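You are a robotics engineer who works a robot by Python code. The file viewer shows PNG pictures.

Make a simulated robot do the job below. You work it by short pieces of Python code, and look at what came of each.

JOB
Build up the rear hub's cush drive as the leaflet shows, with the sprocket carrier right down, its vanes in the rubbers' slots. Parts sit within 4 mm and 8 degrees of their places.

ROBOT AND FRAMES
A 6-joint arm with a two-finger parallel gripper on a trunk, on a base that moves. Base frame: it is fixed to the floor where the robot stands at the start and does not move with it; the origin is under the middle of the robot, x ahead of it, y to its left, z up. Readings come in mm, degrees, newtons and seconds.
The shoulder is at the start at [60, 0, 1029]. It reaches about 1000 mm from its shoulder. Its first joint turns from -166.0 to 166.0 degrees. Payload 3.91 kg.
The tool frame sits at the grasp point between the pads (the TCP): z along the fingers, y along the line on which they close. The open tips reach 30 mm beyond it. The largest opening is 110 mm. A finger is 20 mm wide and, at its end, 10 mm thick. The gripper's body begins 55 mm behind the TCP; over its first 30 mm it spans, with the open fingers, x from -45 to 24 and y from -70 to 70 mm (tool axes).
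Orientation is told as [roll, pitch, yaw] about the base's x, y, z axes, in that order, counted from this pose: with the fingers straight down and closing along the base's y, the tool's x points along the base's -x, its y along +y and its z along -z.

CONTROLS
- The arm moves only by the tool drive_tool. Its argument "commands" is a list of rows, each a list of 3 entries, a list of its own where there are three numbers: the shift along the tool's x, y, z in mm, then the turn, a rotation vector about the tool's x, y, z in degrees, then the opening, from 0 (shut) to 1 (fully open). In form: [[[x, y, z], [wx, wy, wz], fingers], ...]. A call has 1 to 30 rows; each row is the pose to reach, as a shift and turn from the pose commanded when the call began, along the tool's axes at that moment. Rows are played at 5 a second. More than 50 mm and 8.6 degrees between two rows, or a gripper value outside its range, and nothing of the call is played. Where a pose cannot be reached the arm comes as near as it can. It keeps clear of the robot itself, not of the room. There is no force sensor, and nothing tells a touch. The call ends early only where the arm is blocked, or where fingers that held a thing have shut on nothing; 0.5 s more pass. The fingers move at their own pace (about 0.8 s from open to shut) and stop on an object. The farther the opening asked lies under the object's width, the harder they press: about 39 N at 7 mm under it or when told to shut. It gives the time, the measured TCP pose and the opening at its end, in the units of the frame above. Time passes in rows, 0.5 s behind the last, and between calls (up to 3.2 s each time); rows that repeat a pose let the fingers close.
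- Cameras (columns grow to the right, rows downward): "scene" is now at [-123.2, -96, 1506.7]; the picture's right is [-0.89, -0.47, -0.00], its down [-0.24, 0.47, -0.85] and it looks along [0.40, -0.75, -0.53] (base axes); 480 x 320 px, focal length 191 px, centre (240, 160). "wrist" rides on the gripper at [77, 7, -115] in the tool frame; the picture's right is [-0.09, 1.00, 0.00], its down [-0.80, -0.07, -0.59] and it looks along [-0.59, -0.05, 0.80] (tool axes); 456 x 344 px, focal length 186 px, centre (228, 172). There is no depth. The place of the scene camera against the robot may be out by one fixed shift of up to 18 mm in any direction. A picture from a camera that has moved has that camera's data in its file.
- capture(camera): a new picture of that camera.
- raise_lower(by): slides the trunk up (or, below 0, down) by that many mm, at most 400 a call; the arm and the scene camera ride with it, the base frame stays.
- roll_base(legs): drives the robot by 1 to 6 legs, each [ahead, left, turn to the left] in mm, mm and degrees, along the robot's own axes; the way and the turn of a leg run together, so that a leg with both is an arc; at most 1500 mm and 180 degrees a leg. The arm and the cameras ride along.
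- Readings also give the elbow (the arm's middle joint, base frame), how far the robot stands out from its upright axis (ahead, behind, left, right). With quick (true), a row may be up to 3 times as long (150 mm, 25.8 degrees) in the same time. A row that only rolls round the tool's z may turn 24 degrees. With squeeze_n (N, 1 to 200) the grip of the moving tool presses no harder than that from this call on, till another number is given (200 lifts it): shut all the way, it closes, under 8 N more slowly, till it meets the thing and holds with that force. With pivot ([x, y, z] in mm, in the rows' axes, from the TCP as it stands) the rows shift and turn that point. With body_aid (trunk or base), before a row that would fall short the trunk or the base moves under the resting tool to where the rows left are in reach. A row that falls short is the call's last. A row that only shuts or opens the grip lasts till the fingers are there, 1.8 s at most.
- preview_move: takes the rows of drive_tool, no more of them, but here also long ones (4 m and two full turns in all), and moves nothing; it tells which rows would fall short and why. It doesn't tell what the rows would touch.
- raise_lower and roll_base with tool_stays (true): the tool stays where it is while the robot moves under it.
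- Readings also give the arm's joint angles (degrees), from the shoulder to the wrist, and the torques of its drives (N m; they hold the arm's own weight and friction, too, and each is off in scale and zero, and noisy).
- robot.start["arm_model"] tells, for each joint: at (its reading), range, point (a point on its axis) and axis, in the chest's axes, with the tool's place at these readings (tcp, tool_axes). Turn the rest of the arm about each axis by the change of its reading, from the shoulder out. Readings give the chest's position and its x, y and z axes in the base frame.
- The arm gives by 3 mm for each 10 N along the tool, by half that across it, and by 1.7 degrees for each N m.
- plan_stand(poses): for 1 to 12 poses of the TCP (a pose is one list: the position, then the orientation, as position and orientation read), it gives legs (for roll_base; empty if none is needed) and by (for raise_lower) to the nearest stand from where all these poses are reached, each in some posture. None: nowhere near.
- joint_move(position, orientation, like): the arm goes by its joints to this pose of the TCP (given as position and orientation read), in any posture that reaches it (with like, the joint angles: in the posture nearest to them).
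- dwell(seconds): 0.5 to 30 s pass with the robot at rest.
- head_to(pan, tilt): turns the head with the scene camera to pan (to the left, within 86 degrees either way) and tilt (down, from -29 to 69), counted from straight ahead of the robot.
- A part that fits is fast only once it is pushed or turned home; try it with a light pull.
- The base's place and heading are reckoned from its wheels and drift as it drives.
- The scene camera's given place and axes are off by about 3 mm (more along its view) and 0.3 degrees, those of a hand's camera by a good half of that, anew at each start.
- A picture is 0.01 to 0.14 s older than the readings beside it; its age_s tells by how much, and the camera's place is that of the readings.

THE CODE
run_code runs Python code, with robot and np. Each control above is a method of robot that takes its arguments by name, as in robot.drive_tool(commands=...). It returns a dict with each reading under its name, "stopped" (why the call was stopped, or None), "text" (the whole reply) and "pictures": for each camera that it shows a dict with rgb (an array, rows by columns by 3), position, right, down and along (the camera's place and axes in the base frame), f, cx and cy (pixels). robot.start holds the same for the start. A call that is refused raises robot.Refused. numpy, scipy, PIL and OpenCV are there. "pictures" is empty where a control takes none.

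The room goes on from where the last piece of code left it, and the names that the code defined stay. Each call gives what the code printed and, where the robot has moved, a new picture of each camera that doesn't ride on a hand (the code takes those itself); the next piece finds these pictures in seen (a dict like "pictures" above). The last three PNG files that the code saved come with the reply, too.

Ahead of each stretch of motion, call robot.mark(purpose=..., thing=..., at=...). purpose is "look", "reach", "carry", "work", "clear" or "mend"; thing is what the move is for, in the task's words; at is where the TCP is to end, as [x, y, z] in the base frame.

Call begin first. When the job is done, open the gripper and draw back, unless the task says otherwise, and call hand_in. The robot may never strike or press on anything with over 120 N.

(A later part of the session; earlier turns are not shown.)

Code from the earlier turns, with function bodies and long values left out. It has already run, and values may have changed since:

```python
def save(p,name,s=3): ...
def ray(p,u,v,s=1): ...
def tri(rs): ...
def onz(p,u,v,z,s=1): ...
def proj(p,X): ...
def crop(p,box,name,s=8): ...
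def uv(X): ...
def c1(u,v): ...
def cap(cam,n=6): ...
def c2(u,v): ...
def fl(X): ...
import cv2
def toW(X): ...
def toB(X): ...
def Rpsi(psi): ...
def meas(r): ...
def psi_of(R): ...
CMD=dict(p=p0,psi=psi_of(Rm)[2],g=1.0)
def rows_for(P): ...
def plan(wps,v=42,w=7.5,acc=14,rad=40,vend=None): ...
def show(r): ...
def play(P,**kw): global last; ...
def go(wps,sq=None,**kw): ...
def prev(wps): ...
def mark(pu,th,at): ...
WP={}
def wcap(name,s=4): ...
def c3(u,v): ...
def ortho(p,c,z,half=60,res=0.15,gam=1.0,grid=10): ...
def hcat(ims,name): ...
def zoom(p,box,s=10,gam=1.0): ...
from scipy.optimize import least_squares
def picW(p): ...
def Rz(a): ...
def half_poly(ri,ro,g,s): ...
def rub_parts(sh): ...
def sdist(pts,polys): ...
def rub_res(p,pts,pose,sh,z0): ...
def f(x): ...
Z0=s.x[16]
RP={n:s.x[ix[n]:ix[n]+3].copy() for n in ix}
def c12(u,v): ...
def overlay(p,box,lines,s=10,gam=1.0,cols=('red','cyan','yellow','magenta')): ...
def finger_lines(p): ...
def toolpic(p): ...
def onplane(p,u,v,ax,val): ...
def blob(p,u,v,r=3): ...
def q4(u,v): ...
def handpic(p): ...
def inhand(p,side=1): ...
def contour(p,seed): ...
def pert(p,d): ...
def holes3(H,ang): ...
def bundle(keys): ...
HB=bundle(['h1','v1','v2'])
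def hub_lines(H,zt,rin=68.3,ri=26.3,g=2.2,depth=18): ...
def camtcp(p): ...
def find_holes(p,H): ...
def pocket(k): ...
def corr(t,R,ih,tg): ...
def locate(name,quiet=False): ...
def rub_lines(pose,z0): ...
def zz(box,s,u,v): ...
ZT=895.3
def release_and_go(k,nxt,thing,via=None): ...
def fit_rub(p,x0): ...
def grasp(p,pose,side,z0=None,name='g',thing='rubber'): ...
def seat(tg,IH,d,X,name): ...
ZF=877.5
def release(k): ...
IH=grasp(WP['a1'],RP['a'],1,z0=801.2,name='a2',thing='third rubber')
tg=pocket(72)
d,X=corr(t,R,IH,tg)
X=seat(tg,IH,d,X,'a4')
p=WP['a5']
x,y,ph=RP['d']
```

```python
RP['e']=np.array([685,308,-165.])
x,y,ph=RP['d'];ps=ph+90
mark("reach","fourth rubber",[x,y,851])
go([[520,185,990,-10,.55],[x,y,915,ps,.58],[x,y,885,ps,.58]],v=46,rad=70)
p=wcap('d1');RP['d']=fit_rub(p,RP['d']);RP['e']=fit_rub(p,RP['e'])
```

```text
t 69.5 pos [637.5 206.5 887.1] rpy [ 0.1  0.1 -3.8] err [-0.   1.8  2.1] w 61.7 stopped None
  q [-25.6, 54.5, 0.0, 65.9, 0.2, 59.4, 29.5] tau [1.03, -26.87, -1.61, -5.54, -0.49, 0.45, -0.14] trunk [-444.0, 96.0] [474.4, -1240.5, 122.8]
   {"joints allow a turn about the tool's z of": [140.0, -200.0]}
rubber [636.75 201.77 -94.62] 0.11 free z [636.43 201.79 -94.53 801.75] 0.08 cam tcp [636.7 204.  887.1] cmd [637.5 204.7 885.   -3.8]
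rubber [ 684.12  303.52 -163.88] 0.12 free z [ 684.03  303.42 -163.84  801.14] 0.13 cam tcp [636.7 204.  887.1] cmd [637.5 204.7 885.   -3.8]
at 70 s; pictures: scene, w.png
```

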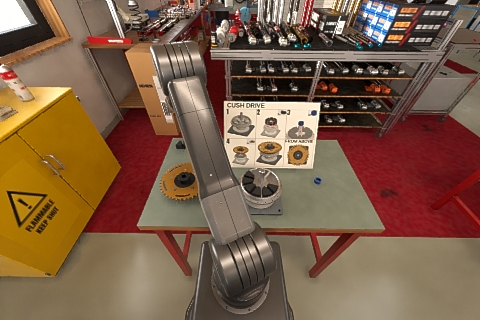

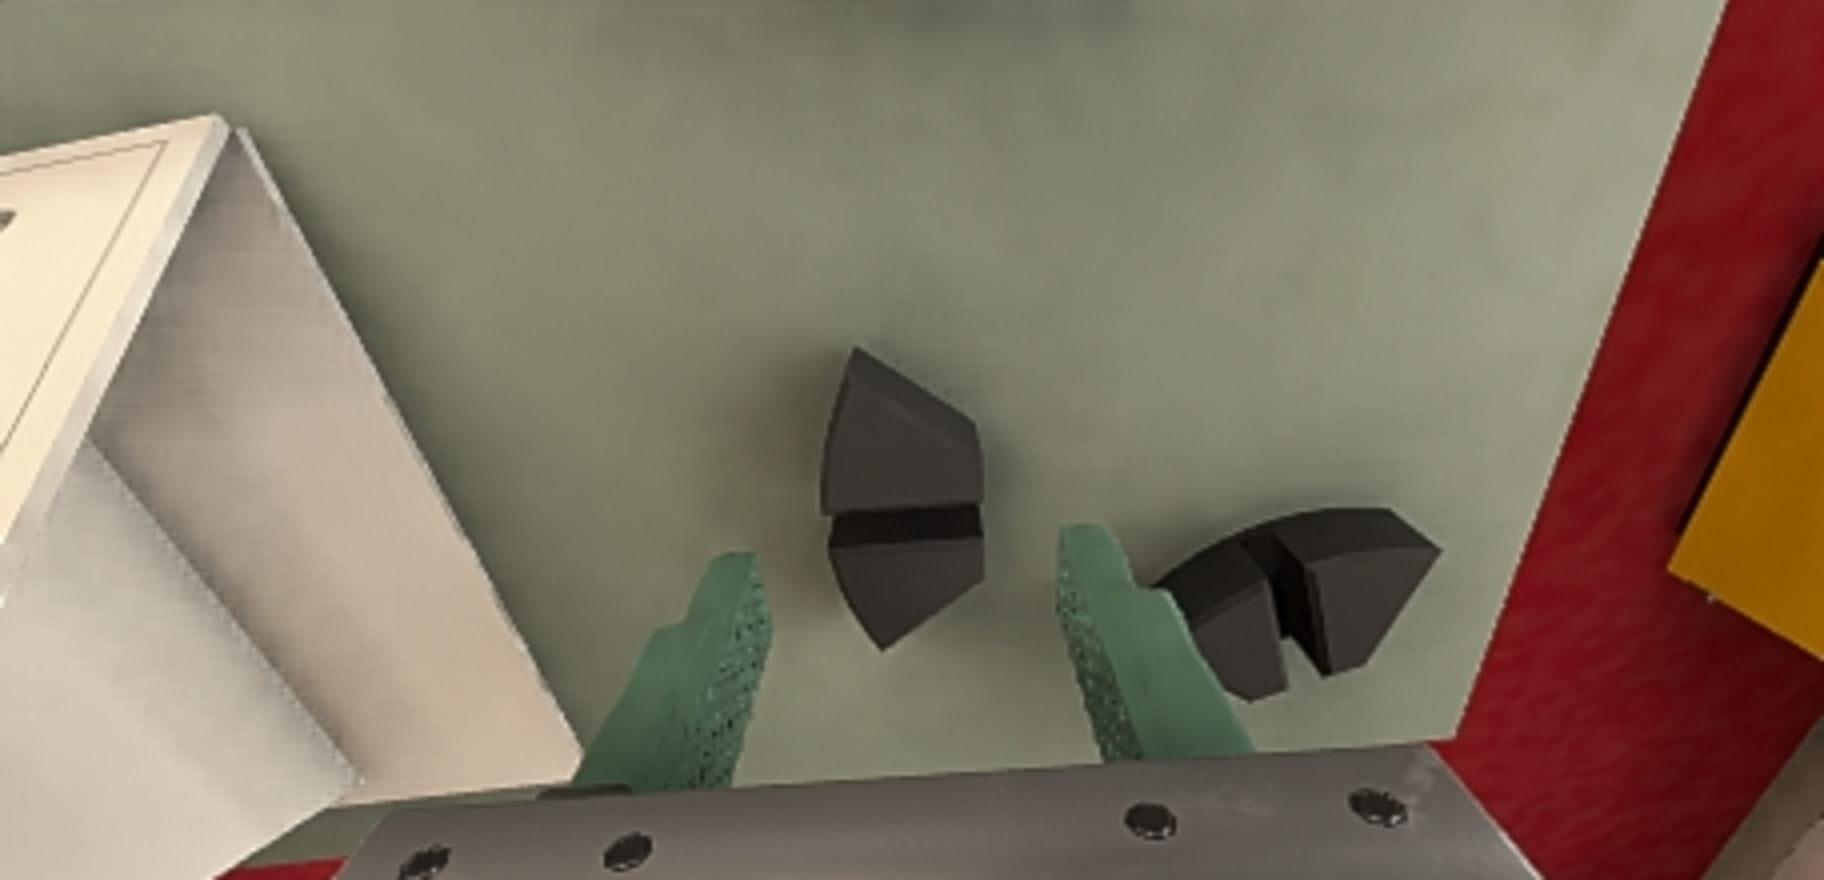

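```python
S4=picW(cap('scene'))
IH=grasp(WP['d1'],RP['d'],-1,z0=801.4,name='d2',thing='fourth rubber')
tg=pocket(0);mark("carry","fourth rubber to its hub pocket",[*tg[:2],927])
x,y,z=CMD['p'];o=np.array([2.0,2.5])
go([[x,y,z+55,CMD['psi'],.27],[510,170,990,35,.27],[440,20,1022,72,.27],[*(tg[:2]+o),1022,tg[2]+90,.27],[*(tg[:2]+o),966,tg[2]+90,.27]],rad=40,v=46)
wcap('d3');q,t,R=locate('d3');d,X=corr(t,R,IH,tg)
overlay(q,(75,15,385,200),hub_lines(HB,ZT,69.3)[:5]+rub_lines([X[0],X[1],psi_of(R)[2]+IH[2]],X[2]),6,.7,cols=['red']*5+['lime']*4).save('w.png')
save(WP['d3'],'z.png',3)
```

```text
t 71.1 pos [637.3 202.3 850.9] rpy [ 0.   0.2 -4.4] err [-0.3 -0.1  1.9] w 38.8 stopped None
  q [-25.4, 57.6, 0.0, 66.6, 0.1, 55.8, 29.8] tau [0.92, -27.8, -1.2, -5.2, -0.44, 0.31, -0.16] trunk [-444.0, 96.0] [474.4, -1240.5, 122.8]
   {"joints allow a turn about the tool's z of": [140.0, -200.0]}
in hand [  0.12  -0.77 -90.14 -49.11] 2.24
t 75.5 pos [424.2 -76.3 967.5] rpy [ 0.1 -0.1 89.6] err [0.6 0.6 1.5] w 38.8 stopped None
  q [2.0, 23.1, 0.0, 107.2, 0.0, 49.7, -91.5] tau [0.35, -14.04, -1.12, -5.12, -0.5, 0.31, -0.12] trunk [-444.0, 96.0] [474.4, -1240.5, 122.8]
   {"joints allow a turn about the tool's z of": [260.0, -80.0]}
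holes [210 230 250 270 290 310 330 350] corr [-0.54 -1.04  0.82 -0.03 -0.01 -0.01] rms 0.25
tcp vis [422.23 -78.42 967.68] [ 0.05 -0.04 89.45] cam [422.73 -77.33 966.89] cmd [423.58 -76.86 966.    89.49]
part bottom [422.95 -78.27 918.57] need [-1.37 -1.09  0.19]
at 76 s; pictures: scene, w.png, z.png
```

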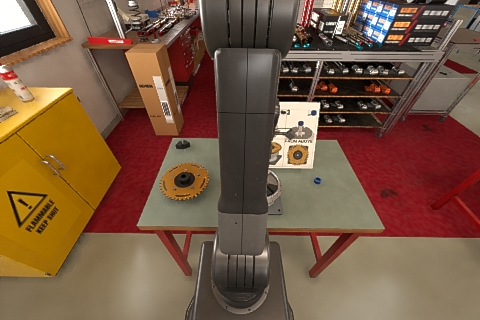

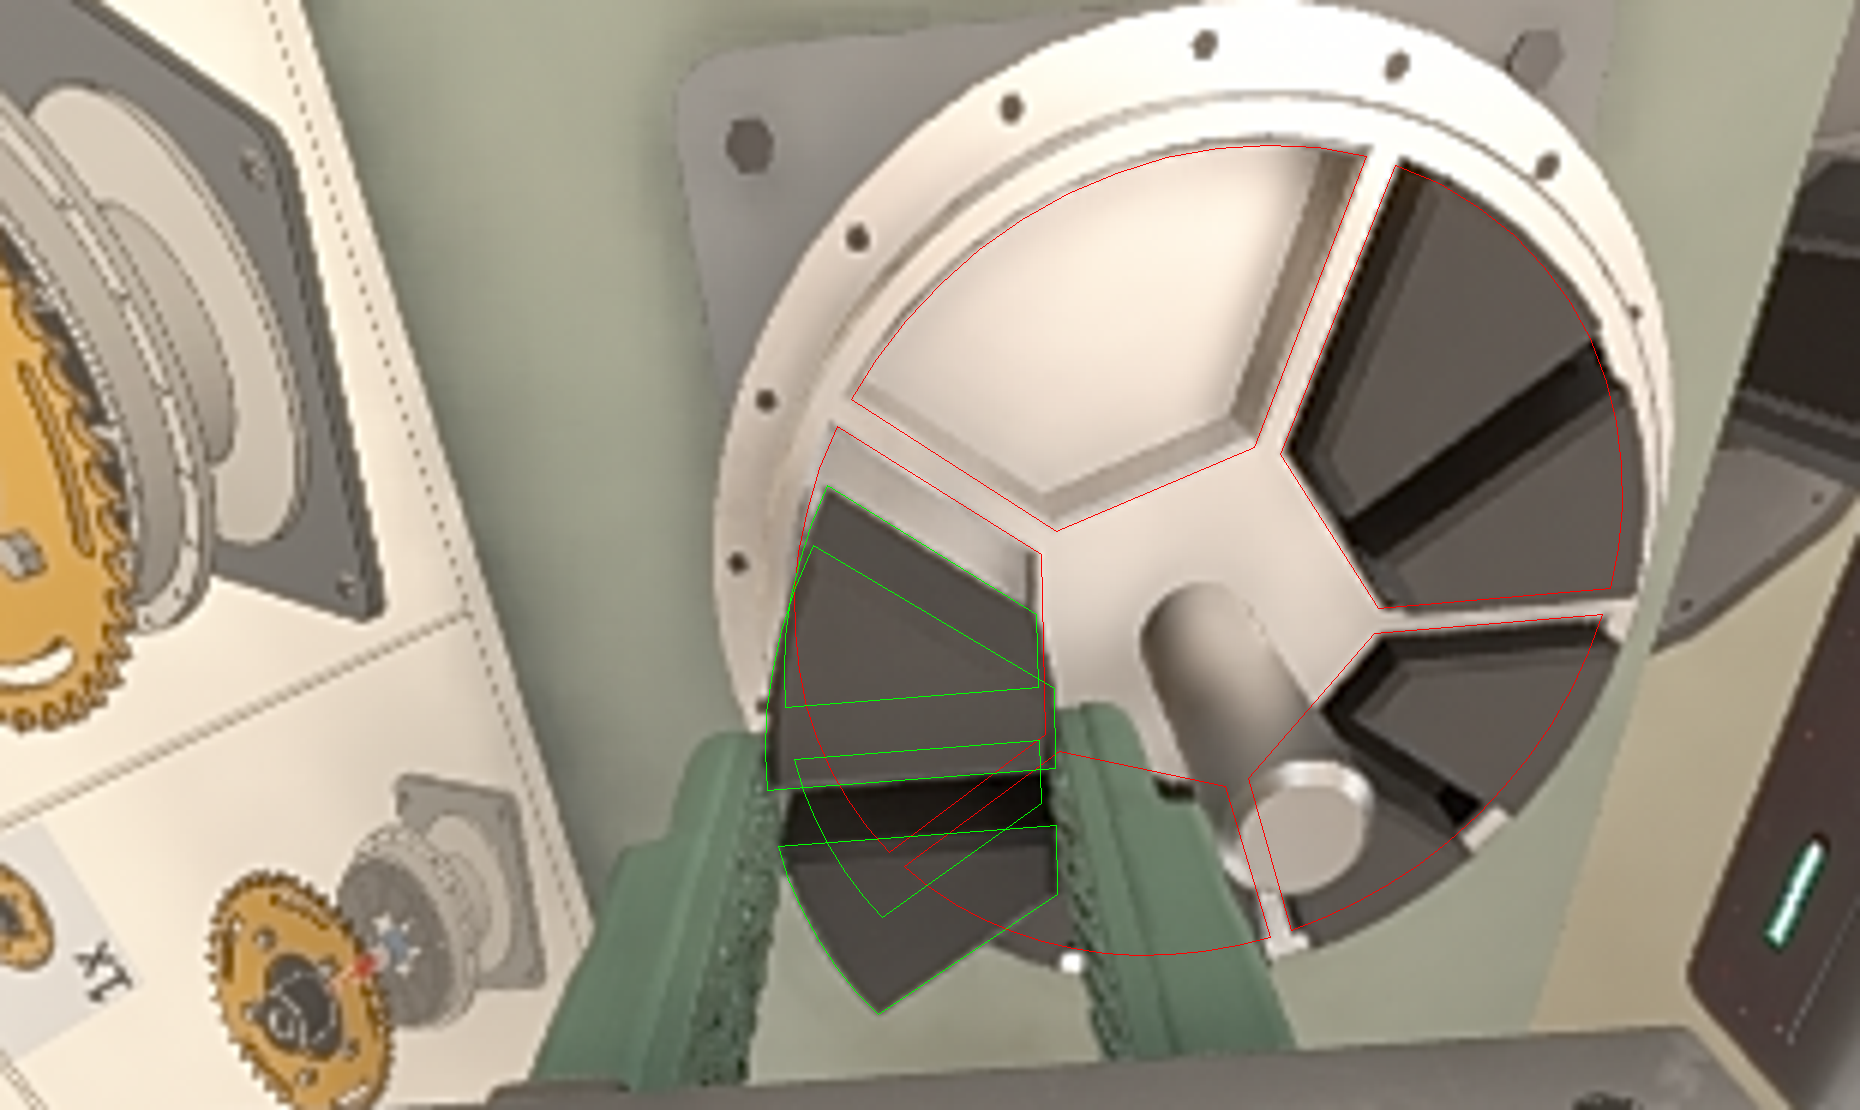

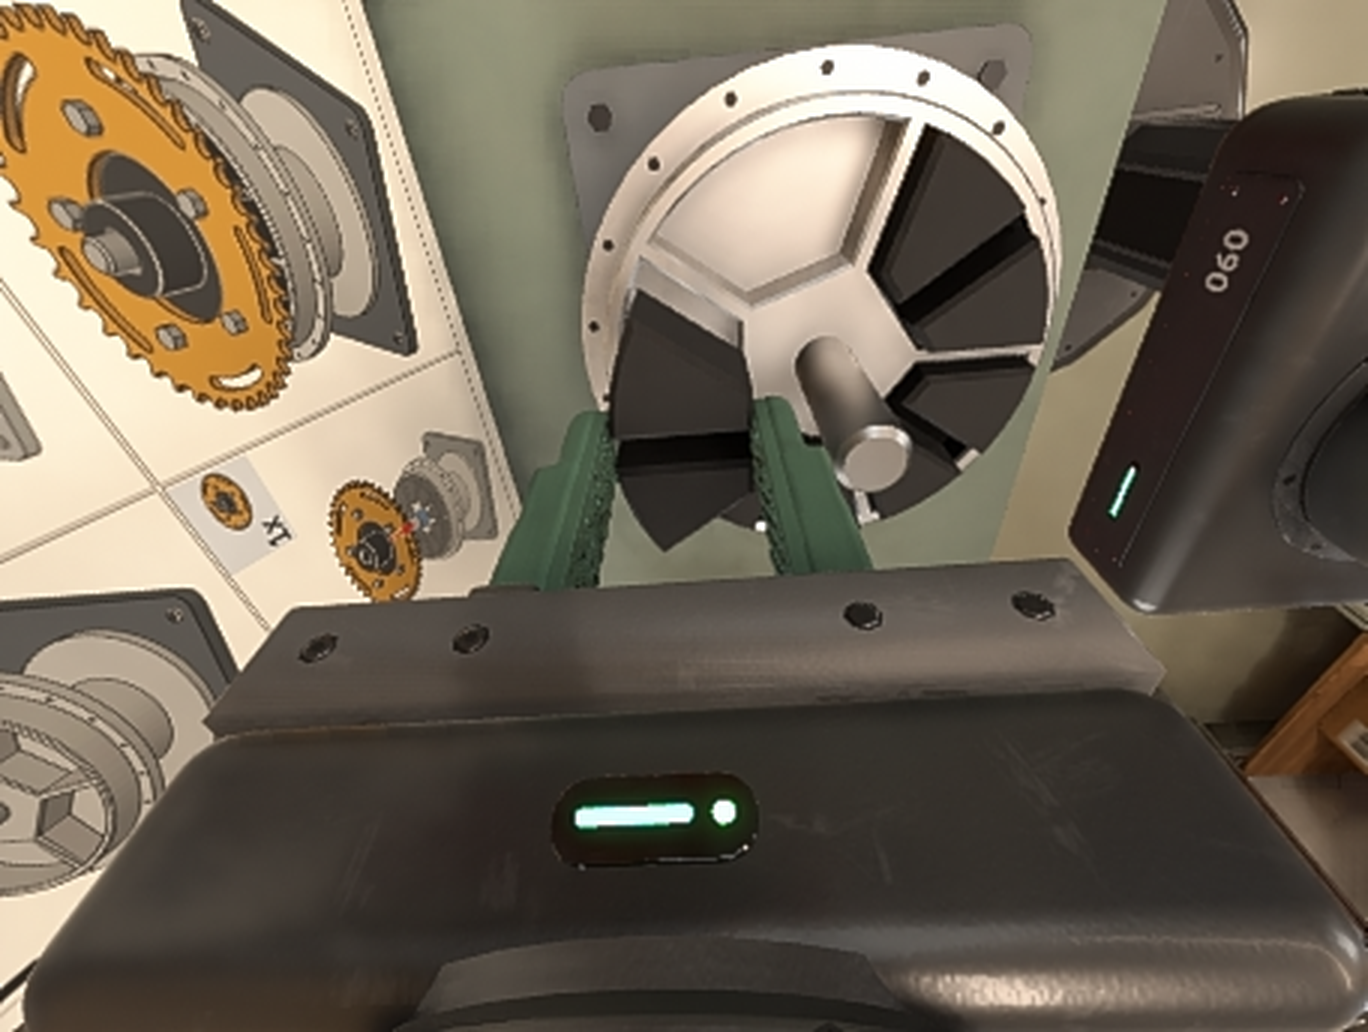

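```python
X=seat(tg,IH,d,X,'d4')
```

```text
t 76.3 pos [422.7 -77.  947.9] rpy [ 0.1 -0.1 89.6] err [0.4 0.9 1.2] w 38.8 stopped None
  q [2.2, 25.5, 0.0, 108.5, 0.1, 46.1, -91.8] tau [1.44, -14.75, -1.18, -4.1, -0.47, 0.28, -0.16] trunk [-444.0, 96.0] [474.4, -1240.5, 122.8]
   {"joints allow a turn about the tool's z of": [260.0, -80.0]}
holes [230 250 270 290 310 330 350] corr [-1.97 -1.61  0.6  -0.01  0.04 -0.  ] rms 0.12
tcp vis [421.38 -80.07 947.96] [ 0.12 -0.13 89.54] cam [423.42 -78.44 947.38] cmd [422.21 -77.96 946.73  89.68]
part bottom [422.04 -79.84 898.85] need [-0.46  0.48  0.09]
t 77.3 pos [422.7 -77.8 926. ] rpy [-0.2  0.1 89.9] err [ 0.9 -0.2  3.1] w 38.8 stopped None
  q [2.0, 28.2, 0.0, 109.7, -0.1, 41.8, -92.0] tau [0.86, -12.69, -1.46, -1.36, -0.1, 0.91, -0.18] trunk [-444.0, 96.0] [474.4, -1240.4, 122.8]
   {"joints allow a turn about the tool's z of": [260.0, -80.0]}
holes [230 250 270 290 310 330 350] corr [-1.15 -1.76  0.49 -0.    0.01 -0.02] rms 0.06
tcp vis [421.12 -78.99 926.2 ] [-0.25  0.09 89.99] cam [422.26 -77.23 925.71] cmd [421.88 -77.62 922.88  89.74]
part bottom [422.09 -78.95 877.09] need [-0.52 -0.42 -0.36]
at 77 s; pictures: scene, w.png
```

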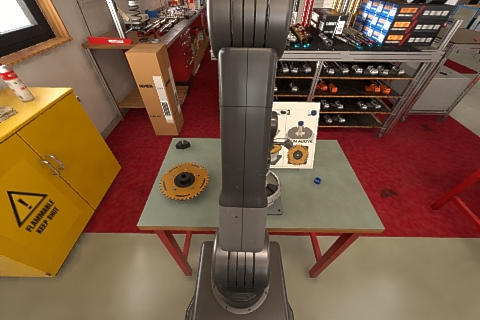

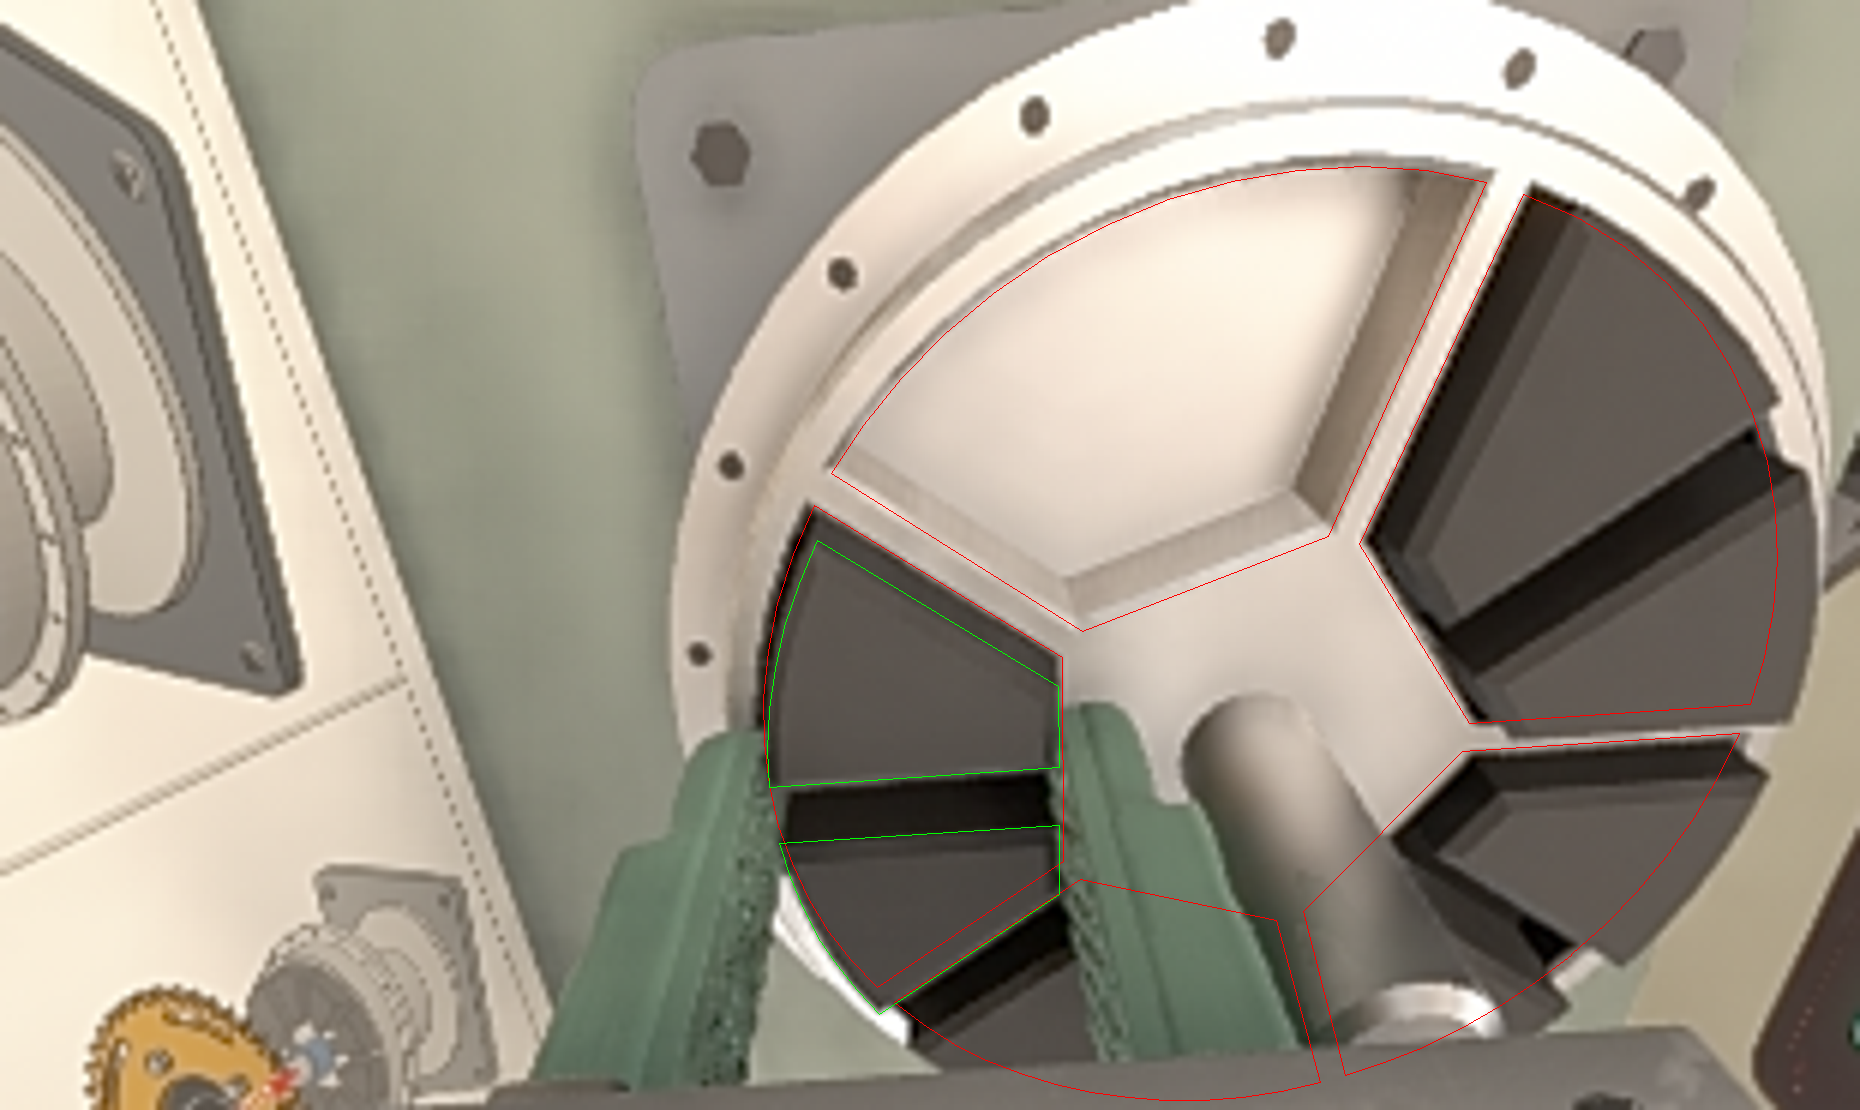

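```python
release(0);wcap('d5');save(WP['d5'],'z.png',3)
x,y,ph=RP['e'];ps=ph+90;y+=1.5
mark("reach","fifth rubber",[x,y,851])
go([[520,195,990,0,.55],[x,y,915,ps,.58],[x,y,884,ps,.58]],v=46,w=8.4,rad=70)
p=wcap('e1');RP['e']=fit_rub(p,RP['e'])
```

```text
t 79.1 pos [ 424.4  -78.3 1003.3] rpy [-0.3  0.1 89.9] err [-0.4 -0.7  0.3] w 44.9 stopped None
  q [2.1, 19.2, 0.0, 104.9, -0.1, 55.6, -92.1] tau [1.04, -12.8, -1.28, -5.66, -0.47, 0.26, -0.14] trunk [-444.0, 96.0] [474.4, -1240.5, 122.8]
   {"joints allow a turn about the tool's z of": [260.0, -80.0]}
t 84.7 pos [681.6 305.  885.6] rpy [  0.    0.2 -73.6] err [-2.5 -0.   1.6] w 63.0 stopped None
  q [-31.4, 64.2, 0.0, 45.6, 0.2, 70.1, 105.0] tau [0.89, -30.57, -1.28, -6.73, -0.55, 0.29, -0.21] trunk [-444.0, 96.0] [474.4, -1240.5, 122.8]
   {"joints allow a turn about the tool's z of": [60.0, -270.0]}
rubber [ 683.96  303.72 -163.89] 0.15 free z [ 683.88  304.22 -163.99  802.06] 0.1 cam tcp [682.8 304.5 885.6] cmd [684.1 305.  884.  -73.9]
at 85 s; pictures: scene, z.png, w.png
```

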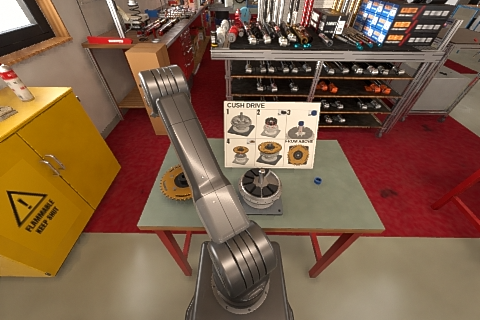

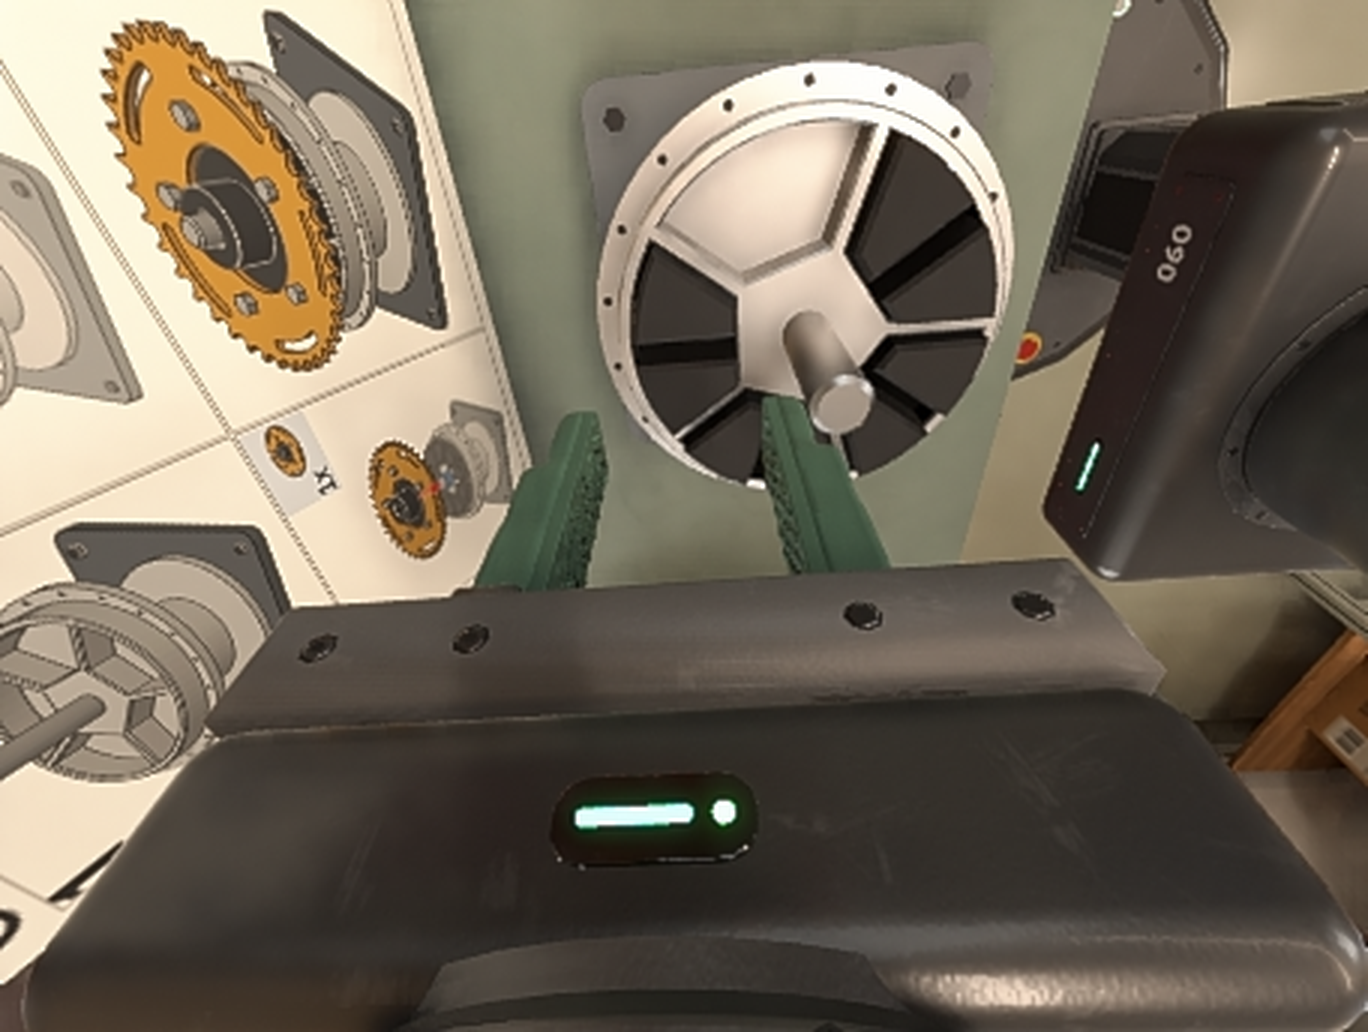

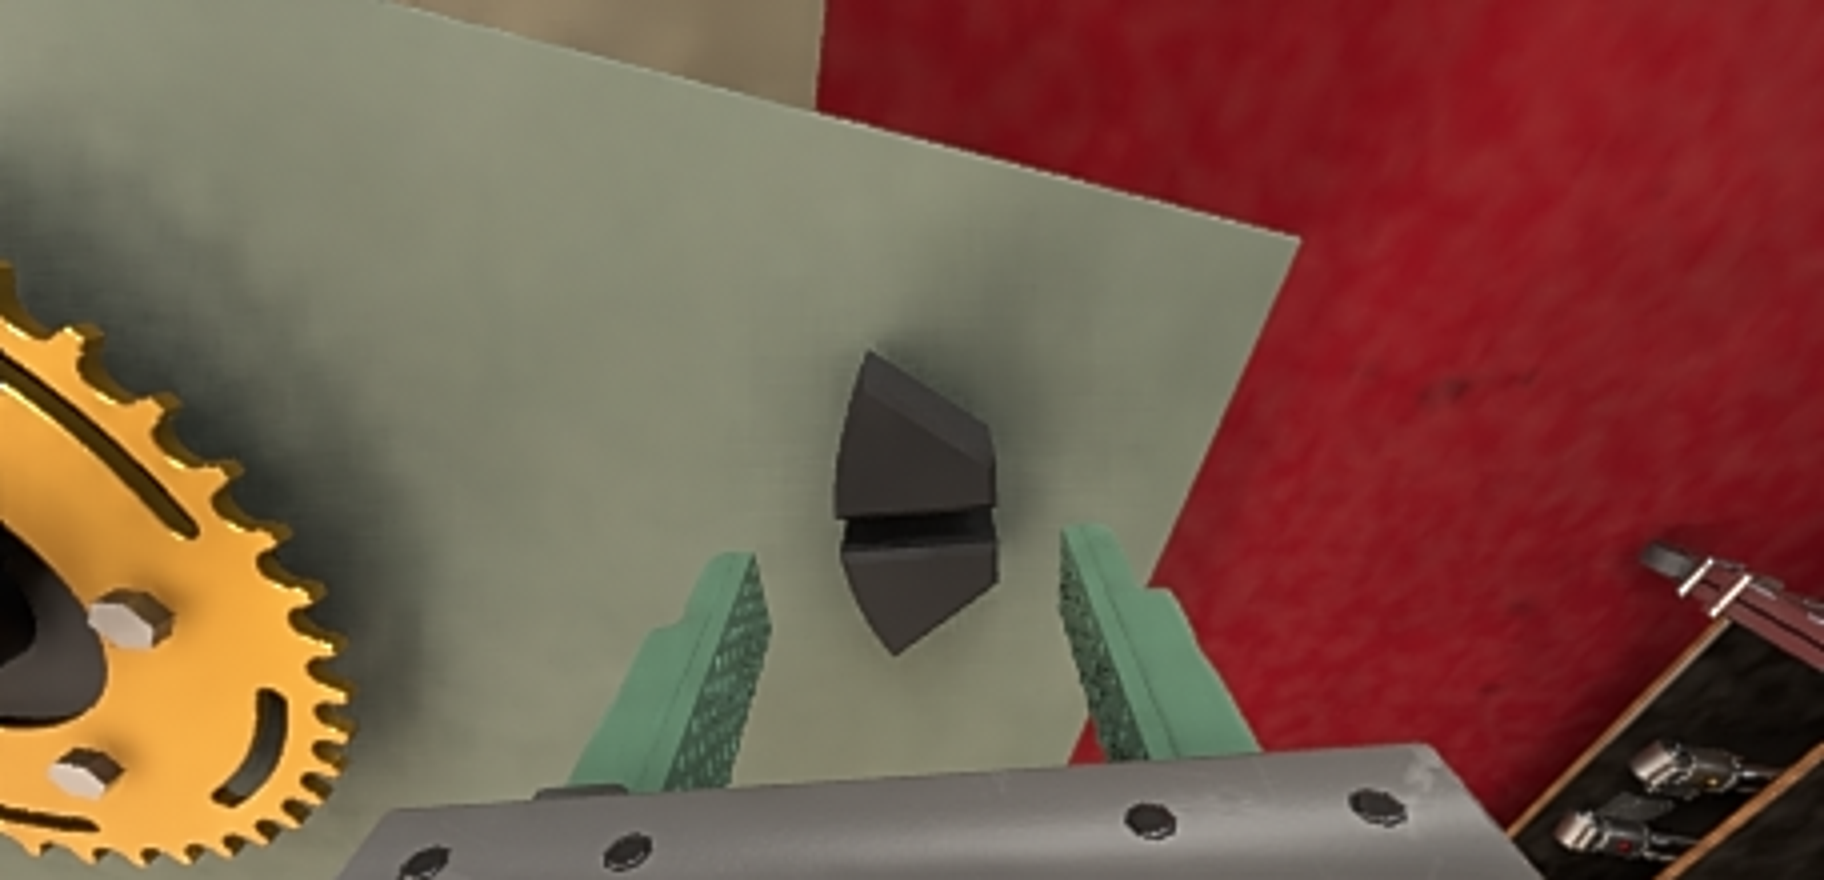

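```python
S5=picW(cap('scene'))
IH=grasp(WP['e1'],RP['e']+[0,.4,0],-1,z0=801.7,name='e2',thing='fifth rubber')
tg=pocket(-72);mark("carry","fifth rubber to its hub pocket",[*tg[:2],927])
x,y,z=CMD['p'];o=np.array([1.0,1.5])
go([[x,y,z+55,CMD['psi'],.27],[510,160,1000,-30,.27],[425,0,1030,2,.27],[*(tg[:2]+o),1032,tg[2]+90,.27],[*(tg[:2]+o),966,tg[2]+90,.27]],rad=35,v=46)
wcap('e3');q,t,R=locate('e3');d,X=corr(t,R,IH,tg)
overlay(q,(75,15,385,200),hub_lines(HB,ZT,69.3)[:5]+rub_lines([X[0],X[1],psi_of(R)[2]+IH[2]],X[2]),6,.7,cols=['red']*5+['lime']*4).save('w.png')
```

```text
t 86.4 pos [684.7 306.1 851.6] rpy [  0.   -0.2 -73.9] err [-0.6  1.5  1.8] w 38.8 stopped None
  q [-31.4, 66.9, 0.0, 45.9, -0.2, 67.0, 105.5] tau [0.62, -31.12, -1.09, -6.46, -0.54, 0.33, -0.14] trunk [-444.0, 96.0] [474.4, -1240.5, 122.8]
   {"joints allow a turn about the tool's z of": [60.0, -270.0]}
in hand [ -0.17  -0.78 -89.98 -49.18] 0.12
t 91.0 pos [ 390.4 -123.4  965.6] rpy [ 0.1 -0.1 17.5] err [ 1.2 -0.4 -0.4] w 38.8 stopped None
  q [10.1, 21.1, 0.0, 110.4, 0.1, 48.4, -27.6] tau [0.54, -12.96, -1.38, -4.78, -0.46, 0.31, -0.14] trunk [-444.0, 96.0] [474.4, -1240.5, 122.8]
   {"joints allow a turn about the tool's z of": [200.0, -140.0]}
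holes [150 170 190 210 230 250 270 290] corr [ 0.62 -1.66  1.01  0.01 -0.01 -0.02] rms 0.06
tcp vis [ 389.14 -125.76  966.86] [-0.01 -0.18 17.39] cam [ 388.49 -124.08  965.83] cmd [ 389.22 -122.93  966.     17.49]
part bottom [ 389.36 -126.52  917.69] need [-1.15  2.09  0.09]
at 91 s; pictures: scene, w.png
```

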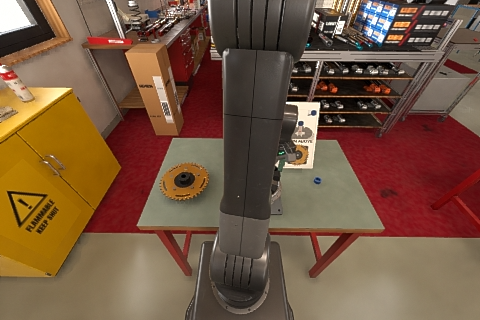

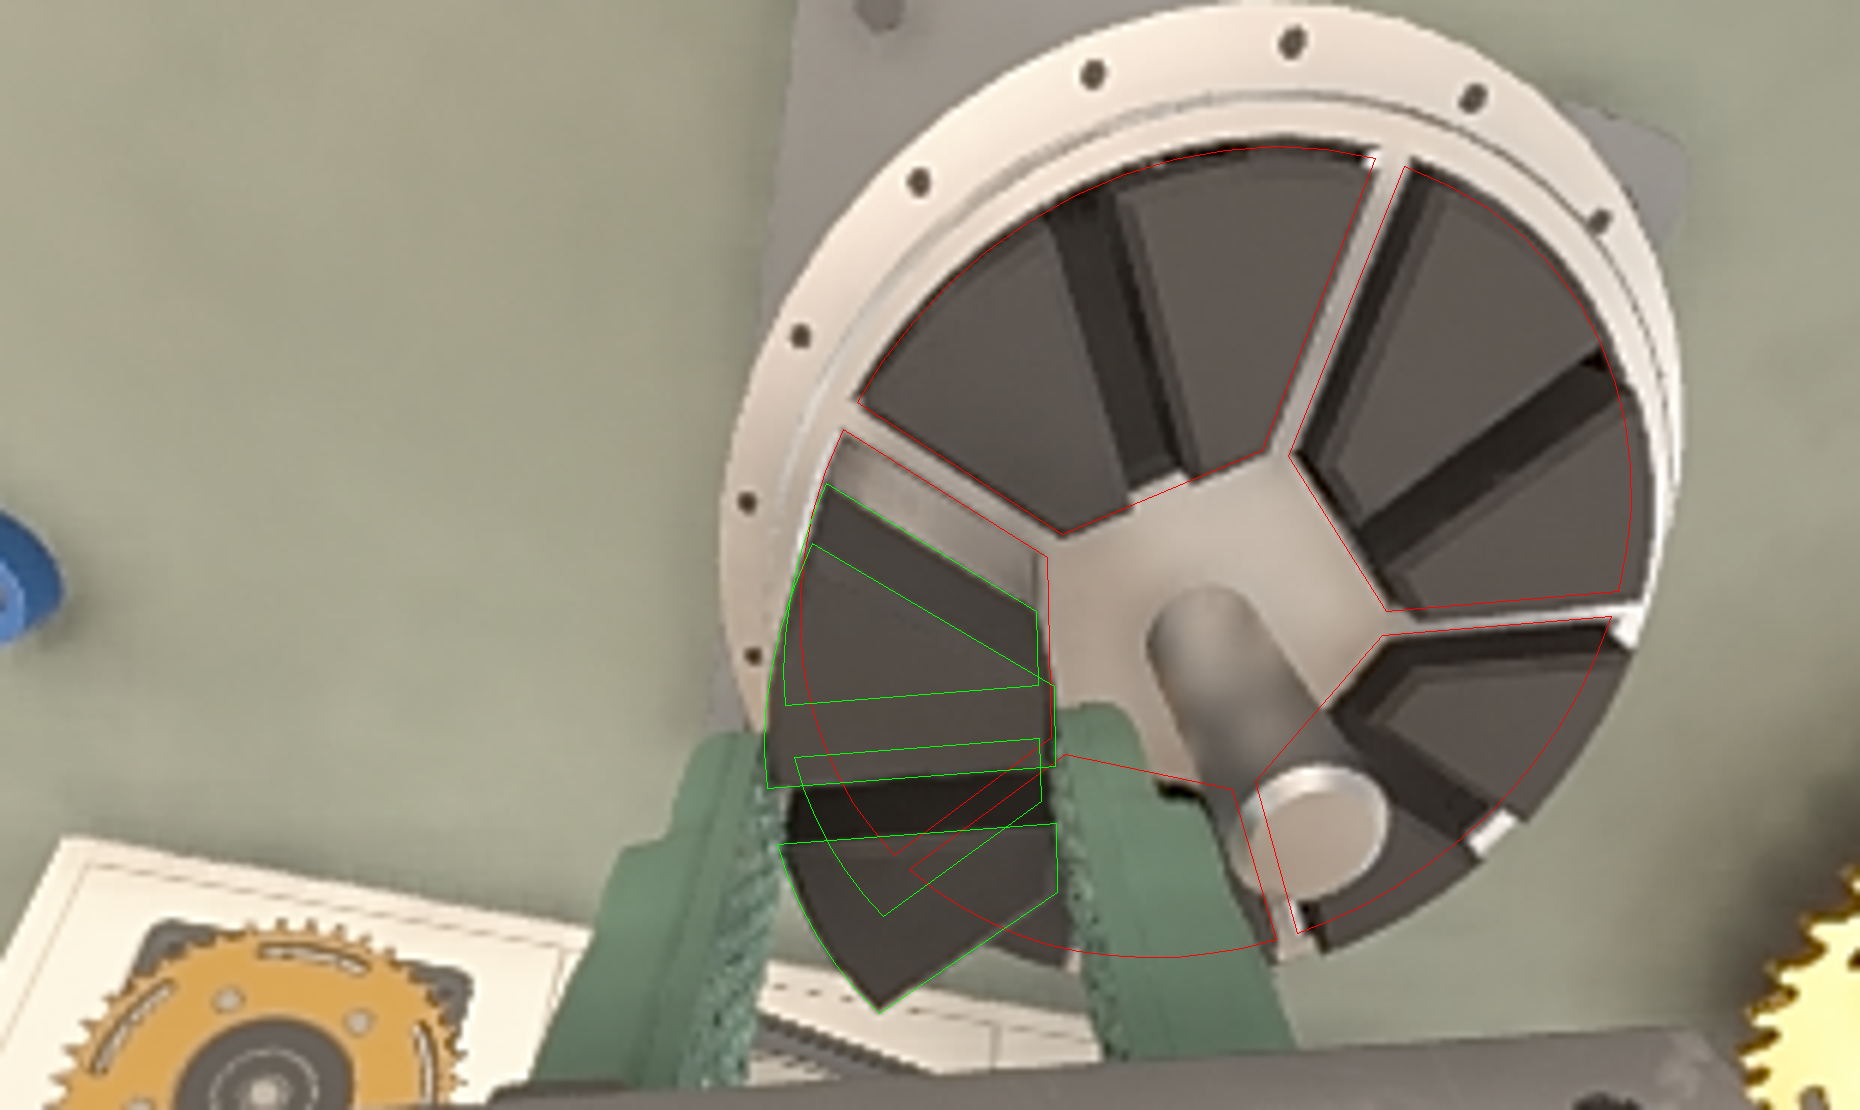

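```python
X=seat(tg,IH,d,X,'e4')
```

```text
t 91.8 pos [ 388.1 -121.   949.5] rpy [ 0.1 -0.1 17.9] err [ 0.  -0.2  1.9] w 38.8 stopped None
  q [9.8, 23.2, 0.0, 111.8, 0.2, 44.9, -27.8] tau [1.07, -14.28, -1.35, -4.42, -0.33, 0.47, -0.13] trunk [-444.0, 96.0] [474.4, -1240.5, 122.8]
   {"joints allow a turn about the tool's z of": [200.0, -140.0]}
holes [150 170 190 210 230 250 270 290] corr [ 0.78 -2.01  1.35 -0.   -0.02 -0.06] rms 0.05
tcp vis [ 387.82 -123.35  948.75] [ 0.13 -0.16 17.88] cam [ 386.98 -121.25  947.38] cmd [ 388.07 -120.85  947.61   17.58]
part bottom [ 388.   -123.99  899.57] need [ 0.22 -0.44 -0.41]
t 92.9 pos [ 389.3 -122.2  925.9] rpy [-0.1 -0.2 17.5] err [ 1.1 -1.   2.9] w 38.8 stopped None
  q [9.7, 26.3, 0.0, 113.0, 0.0, 40.4, -27.2] tau [0.05, -11.09, -1.29, -1.28, 0.28, 0.8, -0.01] trunk [-444.0, 96.0] [474.4, -1240.4, 122.8]
   {"joints allow a turn about the tool's z of": [200.0, -140.0]}
holes [150 170 190 210 230 250 270] corr [ 0.14 -1.45  0.51 -0.12 -0.02 -0.05] rms 0.1
tcp vis [ 388.29 -123.81  926.46] [-0.2  -0.24 17.39] cam [ 388.09 -122.06  925.96] cmd [ 388.23 -121.16  923.04   17.29]
part bottom [ 388.6  -124.7   877.29] need [-0.39  0.27  0.08]
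at 93 s; pictures: scene, w.png
```

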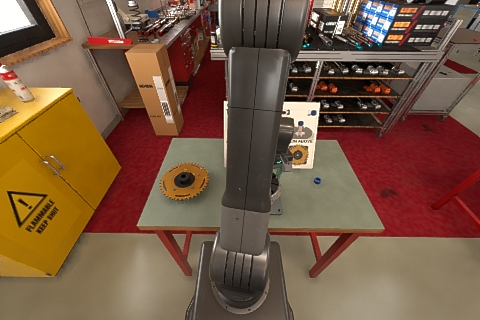

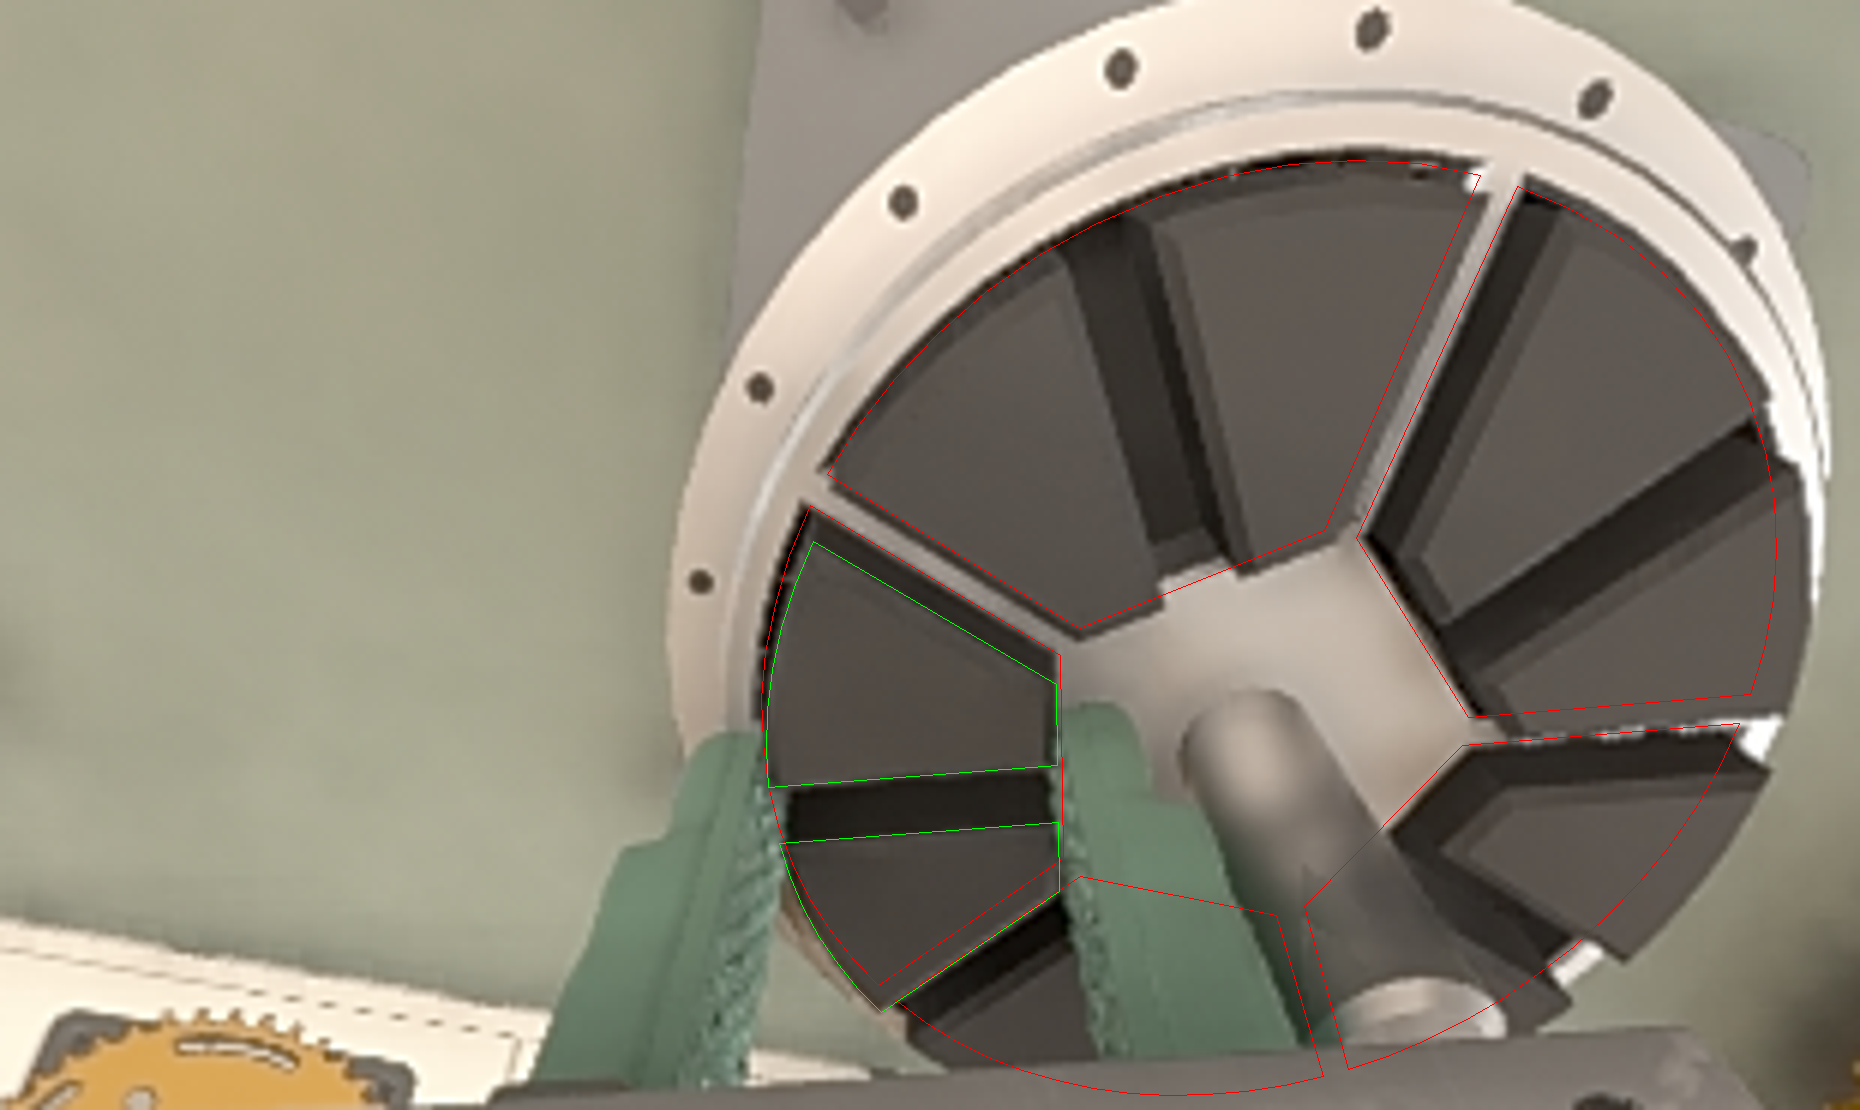

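```python
release(-72);wcap('e5');q,t,R=locate('e5')
def circ(x,y,z,r,n=48):
    t=np.linspace(0,2*np.pi,n);return np.c_[x+r*np.cos(t),y+r*np.sin(t),0*t+z]
Ls=sum([rub_lines(pocket(k),ZF)[1::2] for k in range(0,360,72)],[])
overlay(q,(170,5,360,175),Ls+[circ(*HB[:2],963,7.2),circ(*HB[:2],960,8.8),circ(*HB[:2],ZT,8.8)],8,.7,cols=['lime']*10+['red']*3).save('w.png')
def blue_contour(p):
    k=4;a=cv2.resize(np.asarray(p['rgb'],np.float32),None,fx=k,fy=k,interpolation=cv2.INTER_LINEAR)
    m=(a[...,2]-a[...,1]>6)&(a[...,2]-a[...,0]>18);m[200*k:]=0
    cs,_=cv2.findContours(m.astype(np.uint8),cv2.RETR_EXTERNAL,cv2.CHAIN_APPROX_NONE)
    return cs,a,k
def spacer_pts(p,seed):
    cs,a,k=blue_contour(p);u=proj(p,seed)*k
    c=min([c[:,0,:] for c in cs if len(c)>60],key=lambda c:np.linalg.norm(c.mean(0)-u)).astype(float)[::3]
    n=c-c.mean(0);n/=np.linalg.norm(n,axis=1)[:,None];o=(c+n*8).astype(int);col=a[o[:,1],o[:,0]]
    c=c+n*.5
    return ((c+.5)/k-.5)[col[:,1]-col[:,0]<14]
def cyl_res(p,pts,x,y,z0,z1,r): return sdist(pts,[proj(p,np.r_[circ(x,y,z0,r),circ(x,y,z1,r)])])
ks=['v1','v2','g1','a3','a5','e3','e5'];Cs=[spacer_pts(WP[k],[451,-345,810]) for k in ks]
def f(x): return np.concatenate([cyl_res(WP[k],c,x[0]+x[4+2*i],x[1]+x[5+2*i],Z0,x[2],x[3]) for i,(k,c) in enumerate(zip(ks,Cs))]+[x[4:]*.3])
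s=least_squares(f,np.r_[451,-345,816,15,np.zeros(14)],loss='soft_l1',f_scale=.3);print(s.x.round(2),np.median(abs(s.fun)));SP=s.x[:4]
ims=[]
for k in ['h4','a5','d3','e3','b3']:
    qq,_,_=locate(k);ims.append(ortho(qq,HB[:2],963,15,.08,grid=5))
hcat(ims,'o.png')
```

```text
t 94.8 pos [ 388.6 -124.7 1003.8] rpy [-0.1 -0.2 17.5] err [-0.5 -0.7  0.8] w 44.8 stopped None
  q [10.2, 16.6, 0.0, 108.0, 0.0, 55.1, -27.7] tau [1.0, -11.82, -1.33, -5.43, -0.49, 0.27, -0.18] trunk [-444.0, 96.0] [474.4, -1240.5, 122.8]
   {"joints allow a turn about the tool's z of": [200.0, -140.0]}
holes [130 150 170 190 210 230 250 270 290 310] corr [ 0.29 -0.53  0.13 -0.04 -0.01  0.04] rms 0.2
tcp vis [ 387.99 -126.36 1004.2 ] [-0.1  -0.26 17.48] cam [ 387.69 -125.81 1004.07] cmd [ 389.13 -124.02 1003.     17.29]
[ 451.39 -345.34  815.89   15.28    0.43    1.05    0.08    0.65    0.12   -0.67    0.2     0.44    0.38    0.12   -0.67   -0.47   -0.73   -1.39] 0.11140872780410405
holes [110 130 150 170 190 210 230 250 270 290] corr [-0.17 -2.    0.67 -0.04  0.02  0.03] rms 0.19
tcp vis [ 334.38  -50.08 1004.26] [-0.1  -0.2  53.61] cam [ 334.63  -48.02 1003.65] cmd [ 334.85  -46.81 1003.     53.47]
holes [ 30  50  70  90 110 130 150 170 190 210] corr [-0.25 -2.14  0.53 -0.1   0.05 -0.11] rms 0.16
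tcp vis [ 389.98  -29.9  1004.07] [  0.01  -0.18 -19.2 ] cam [ 390.38  -27.42 1003.54] cmd [ 390.42  -26.21 1003.    -19.34]
holes [210 230 250 270 290 310 330 350] corr [-0.54 -1.04  0.82 -0.03 -0.01 -0.01] rms 0.25
tcp vis [422.23 -78.42 967.68] [ 0.05 -0.04 89.45] cam [422.73 -77.33 966.89] cmd [423.58 -76.86 966.    89.49]
holes [150 170 190 210 230 250 270 290] corr [ 0.62 -1.66  1.01  0.01 -0.01 -0.02] rms 0.06
tcp vis [ 389.14 -125.76  966.86] [-0.01 -0.18 17.39] cam [ 388.49 -124.08  965.83] cmd [ 389.22 -122.93  966.     17.49]
holes [210 230 250 270 290 310 330 350] corr [-1.91 -1.43 -0.22 -0.06  0.11 -0.03] rms 0.13
tcp vis [ 333.   -108.66  967.07] [ -0.08  -0.28 125.31] cam [ 335.09 -107.13  967.29] cmd [ 335.04 -106.63  966.    125.49]
at 95 s; pictures: scene, w.png, o.png
```

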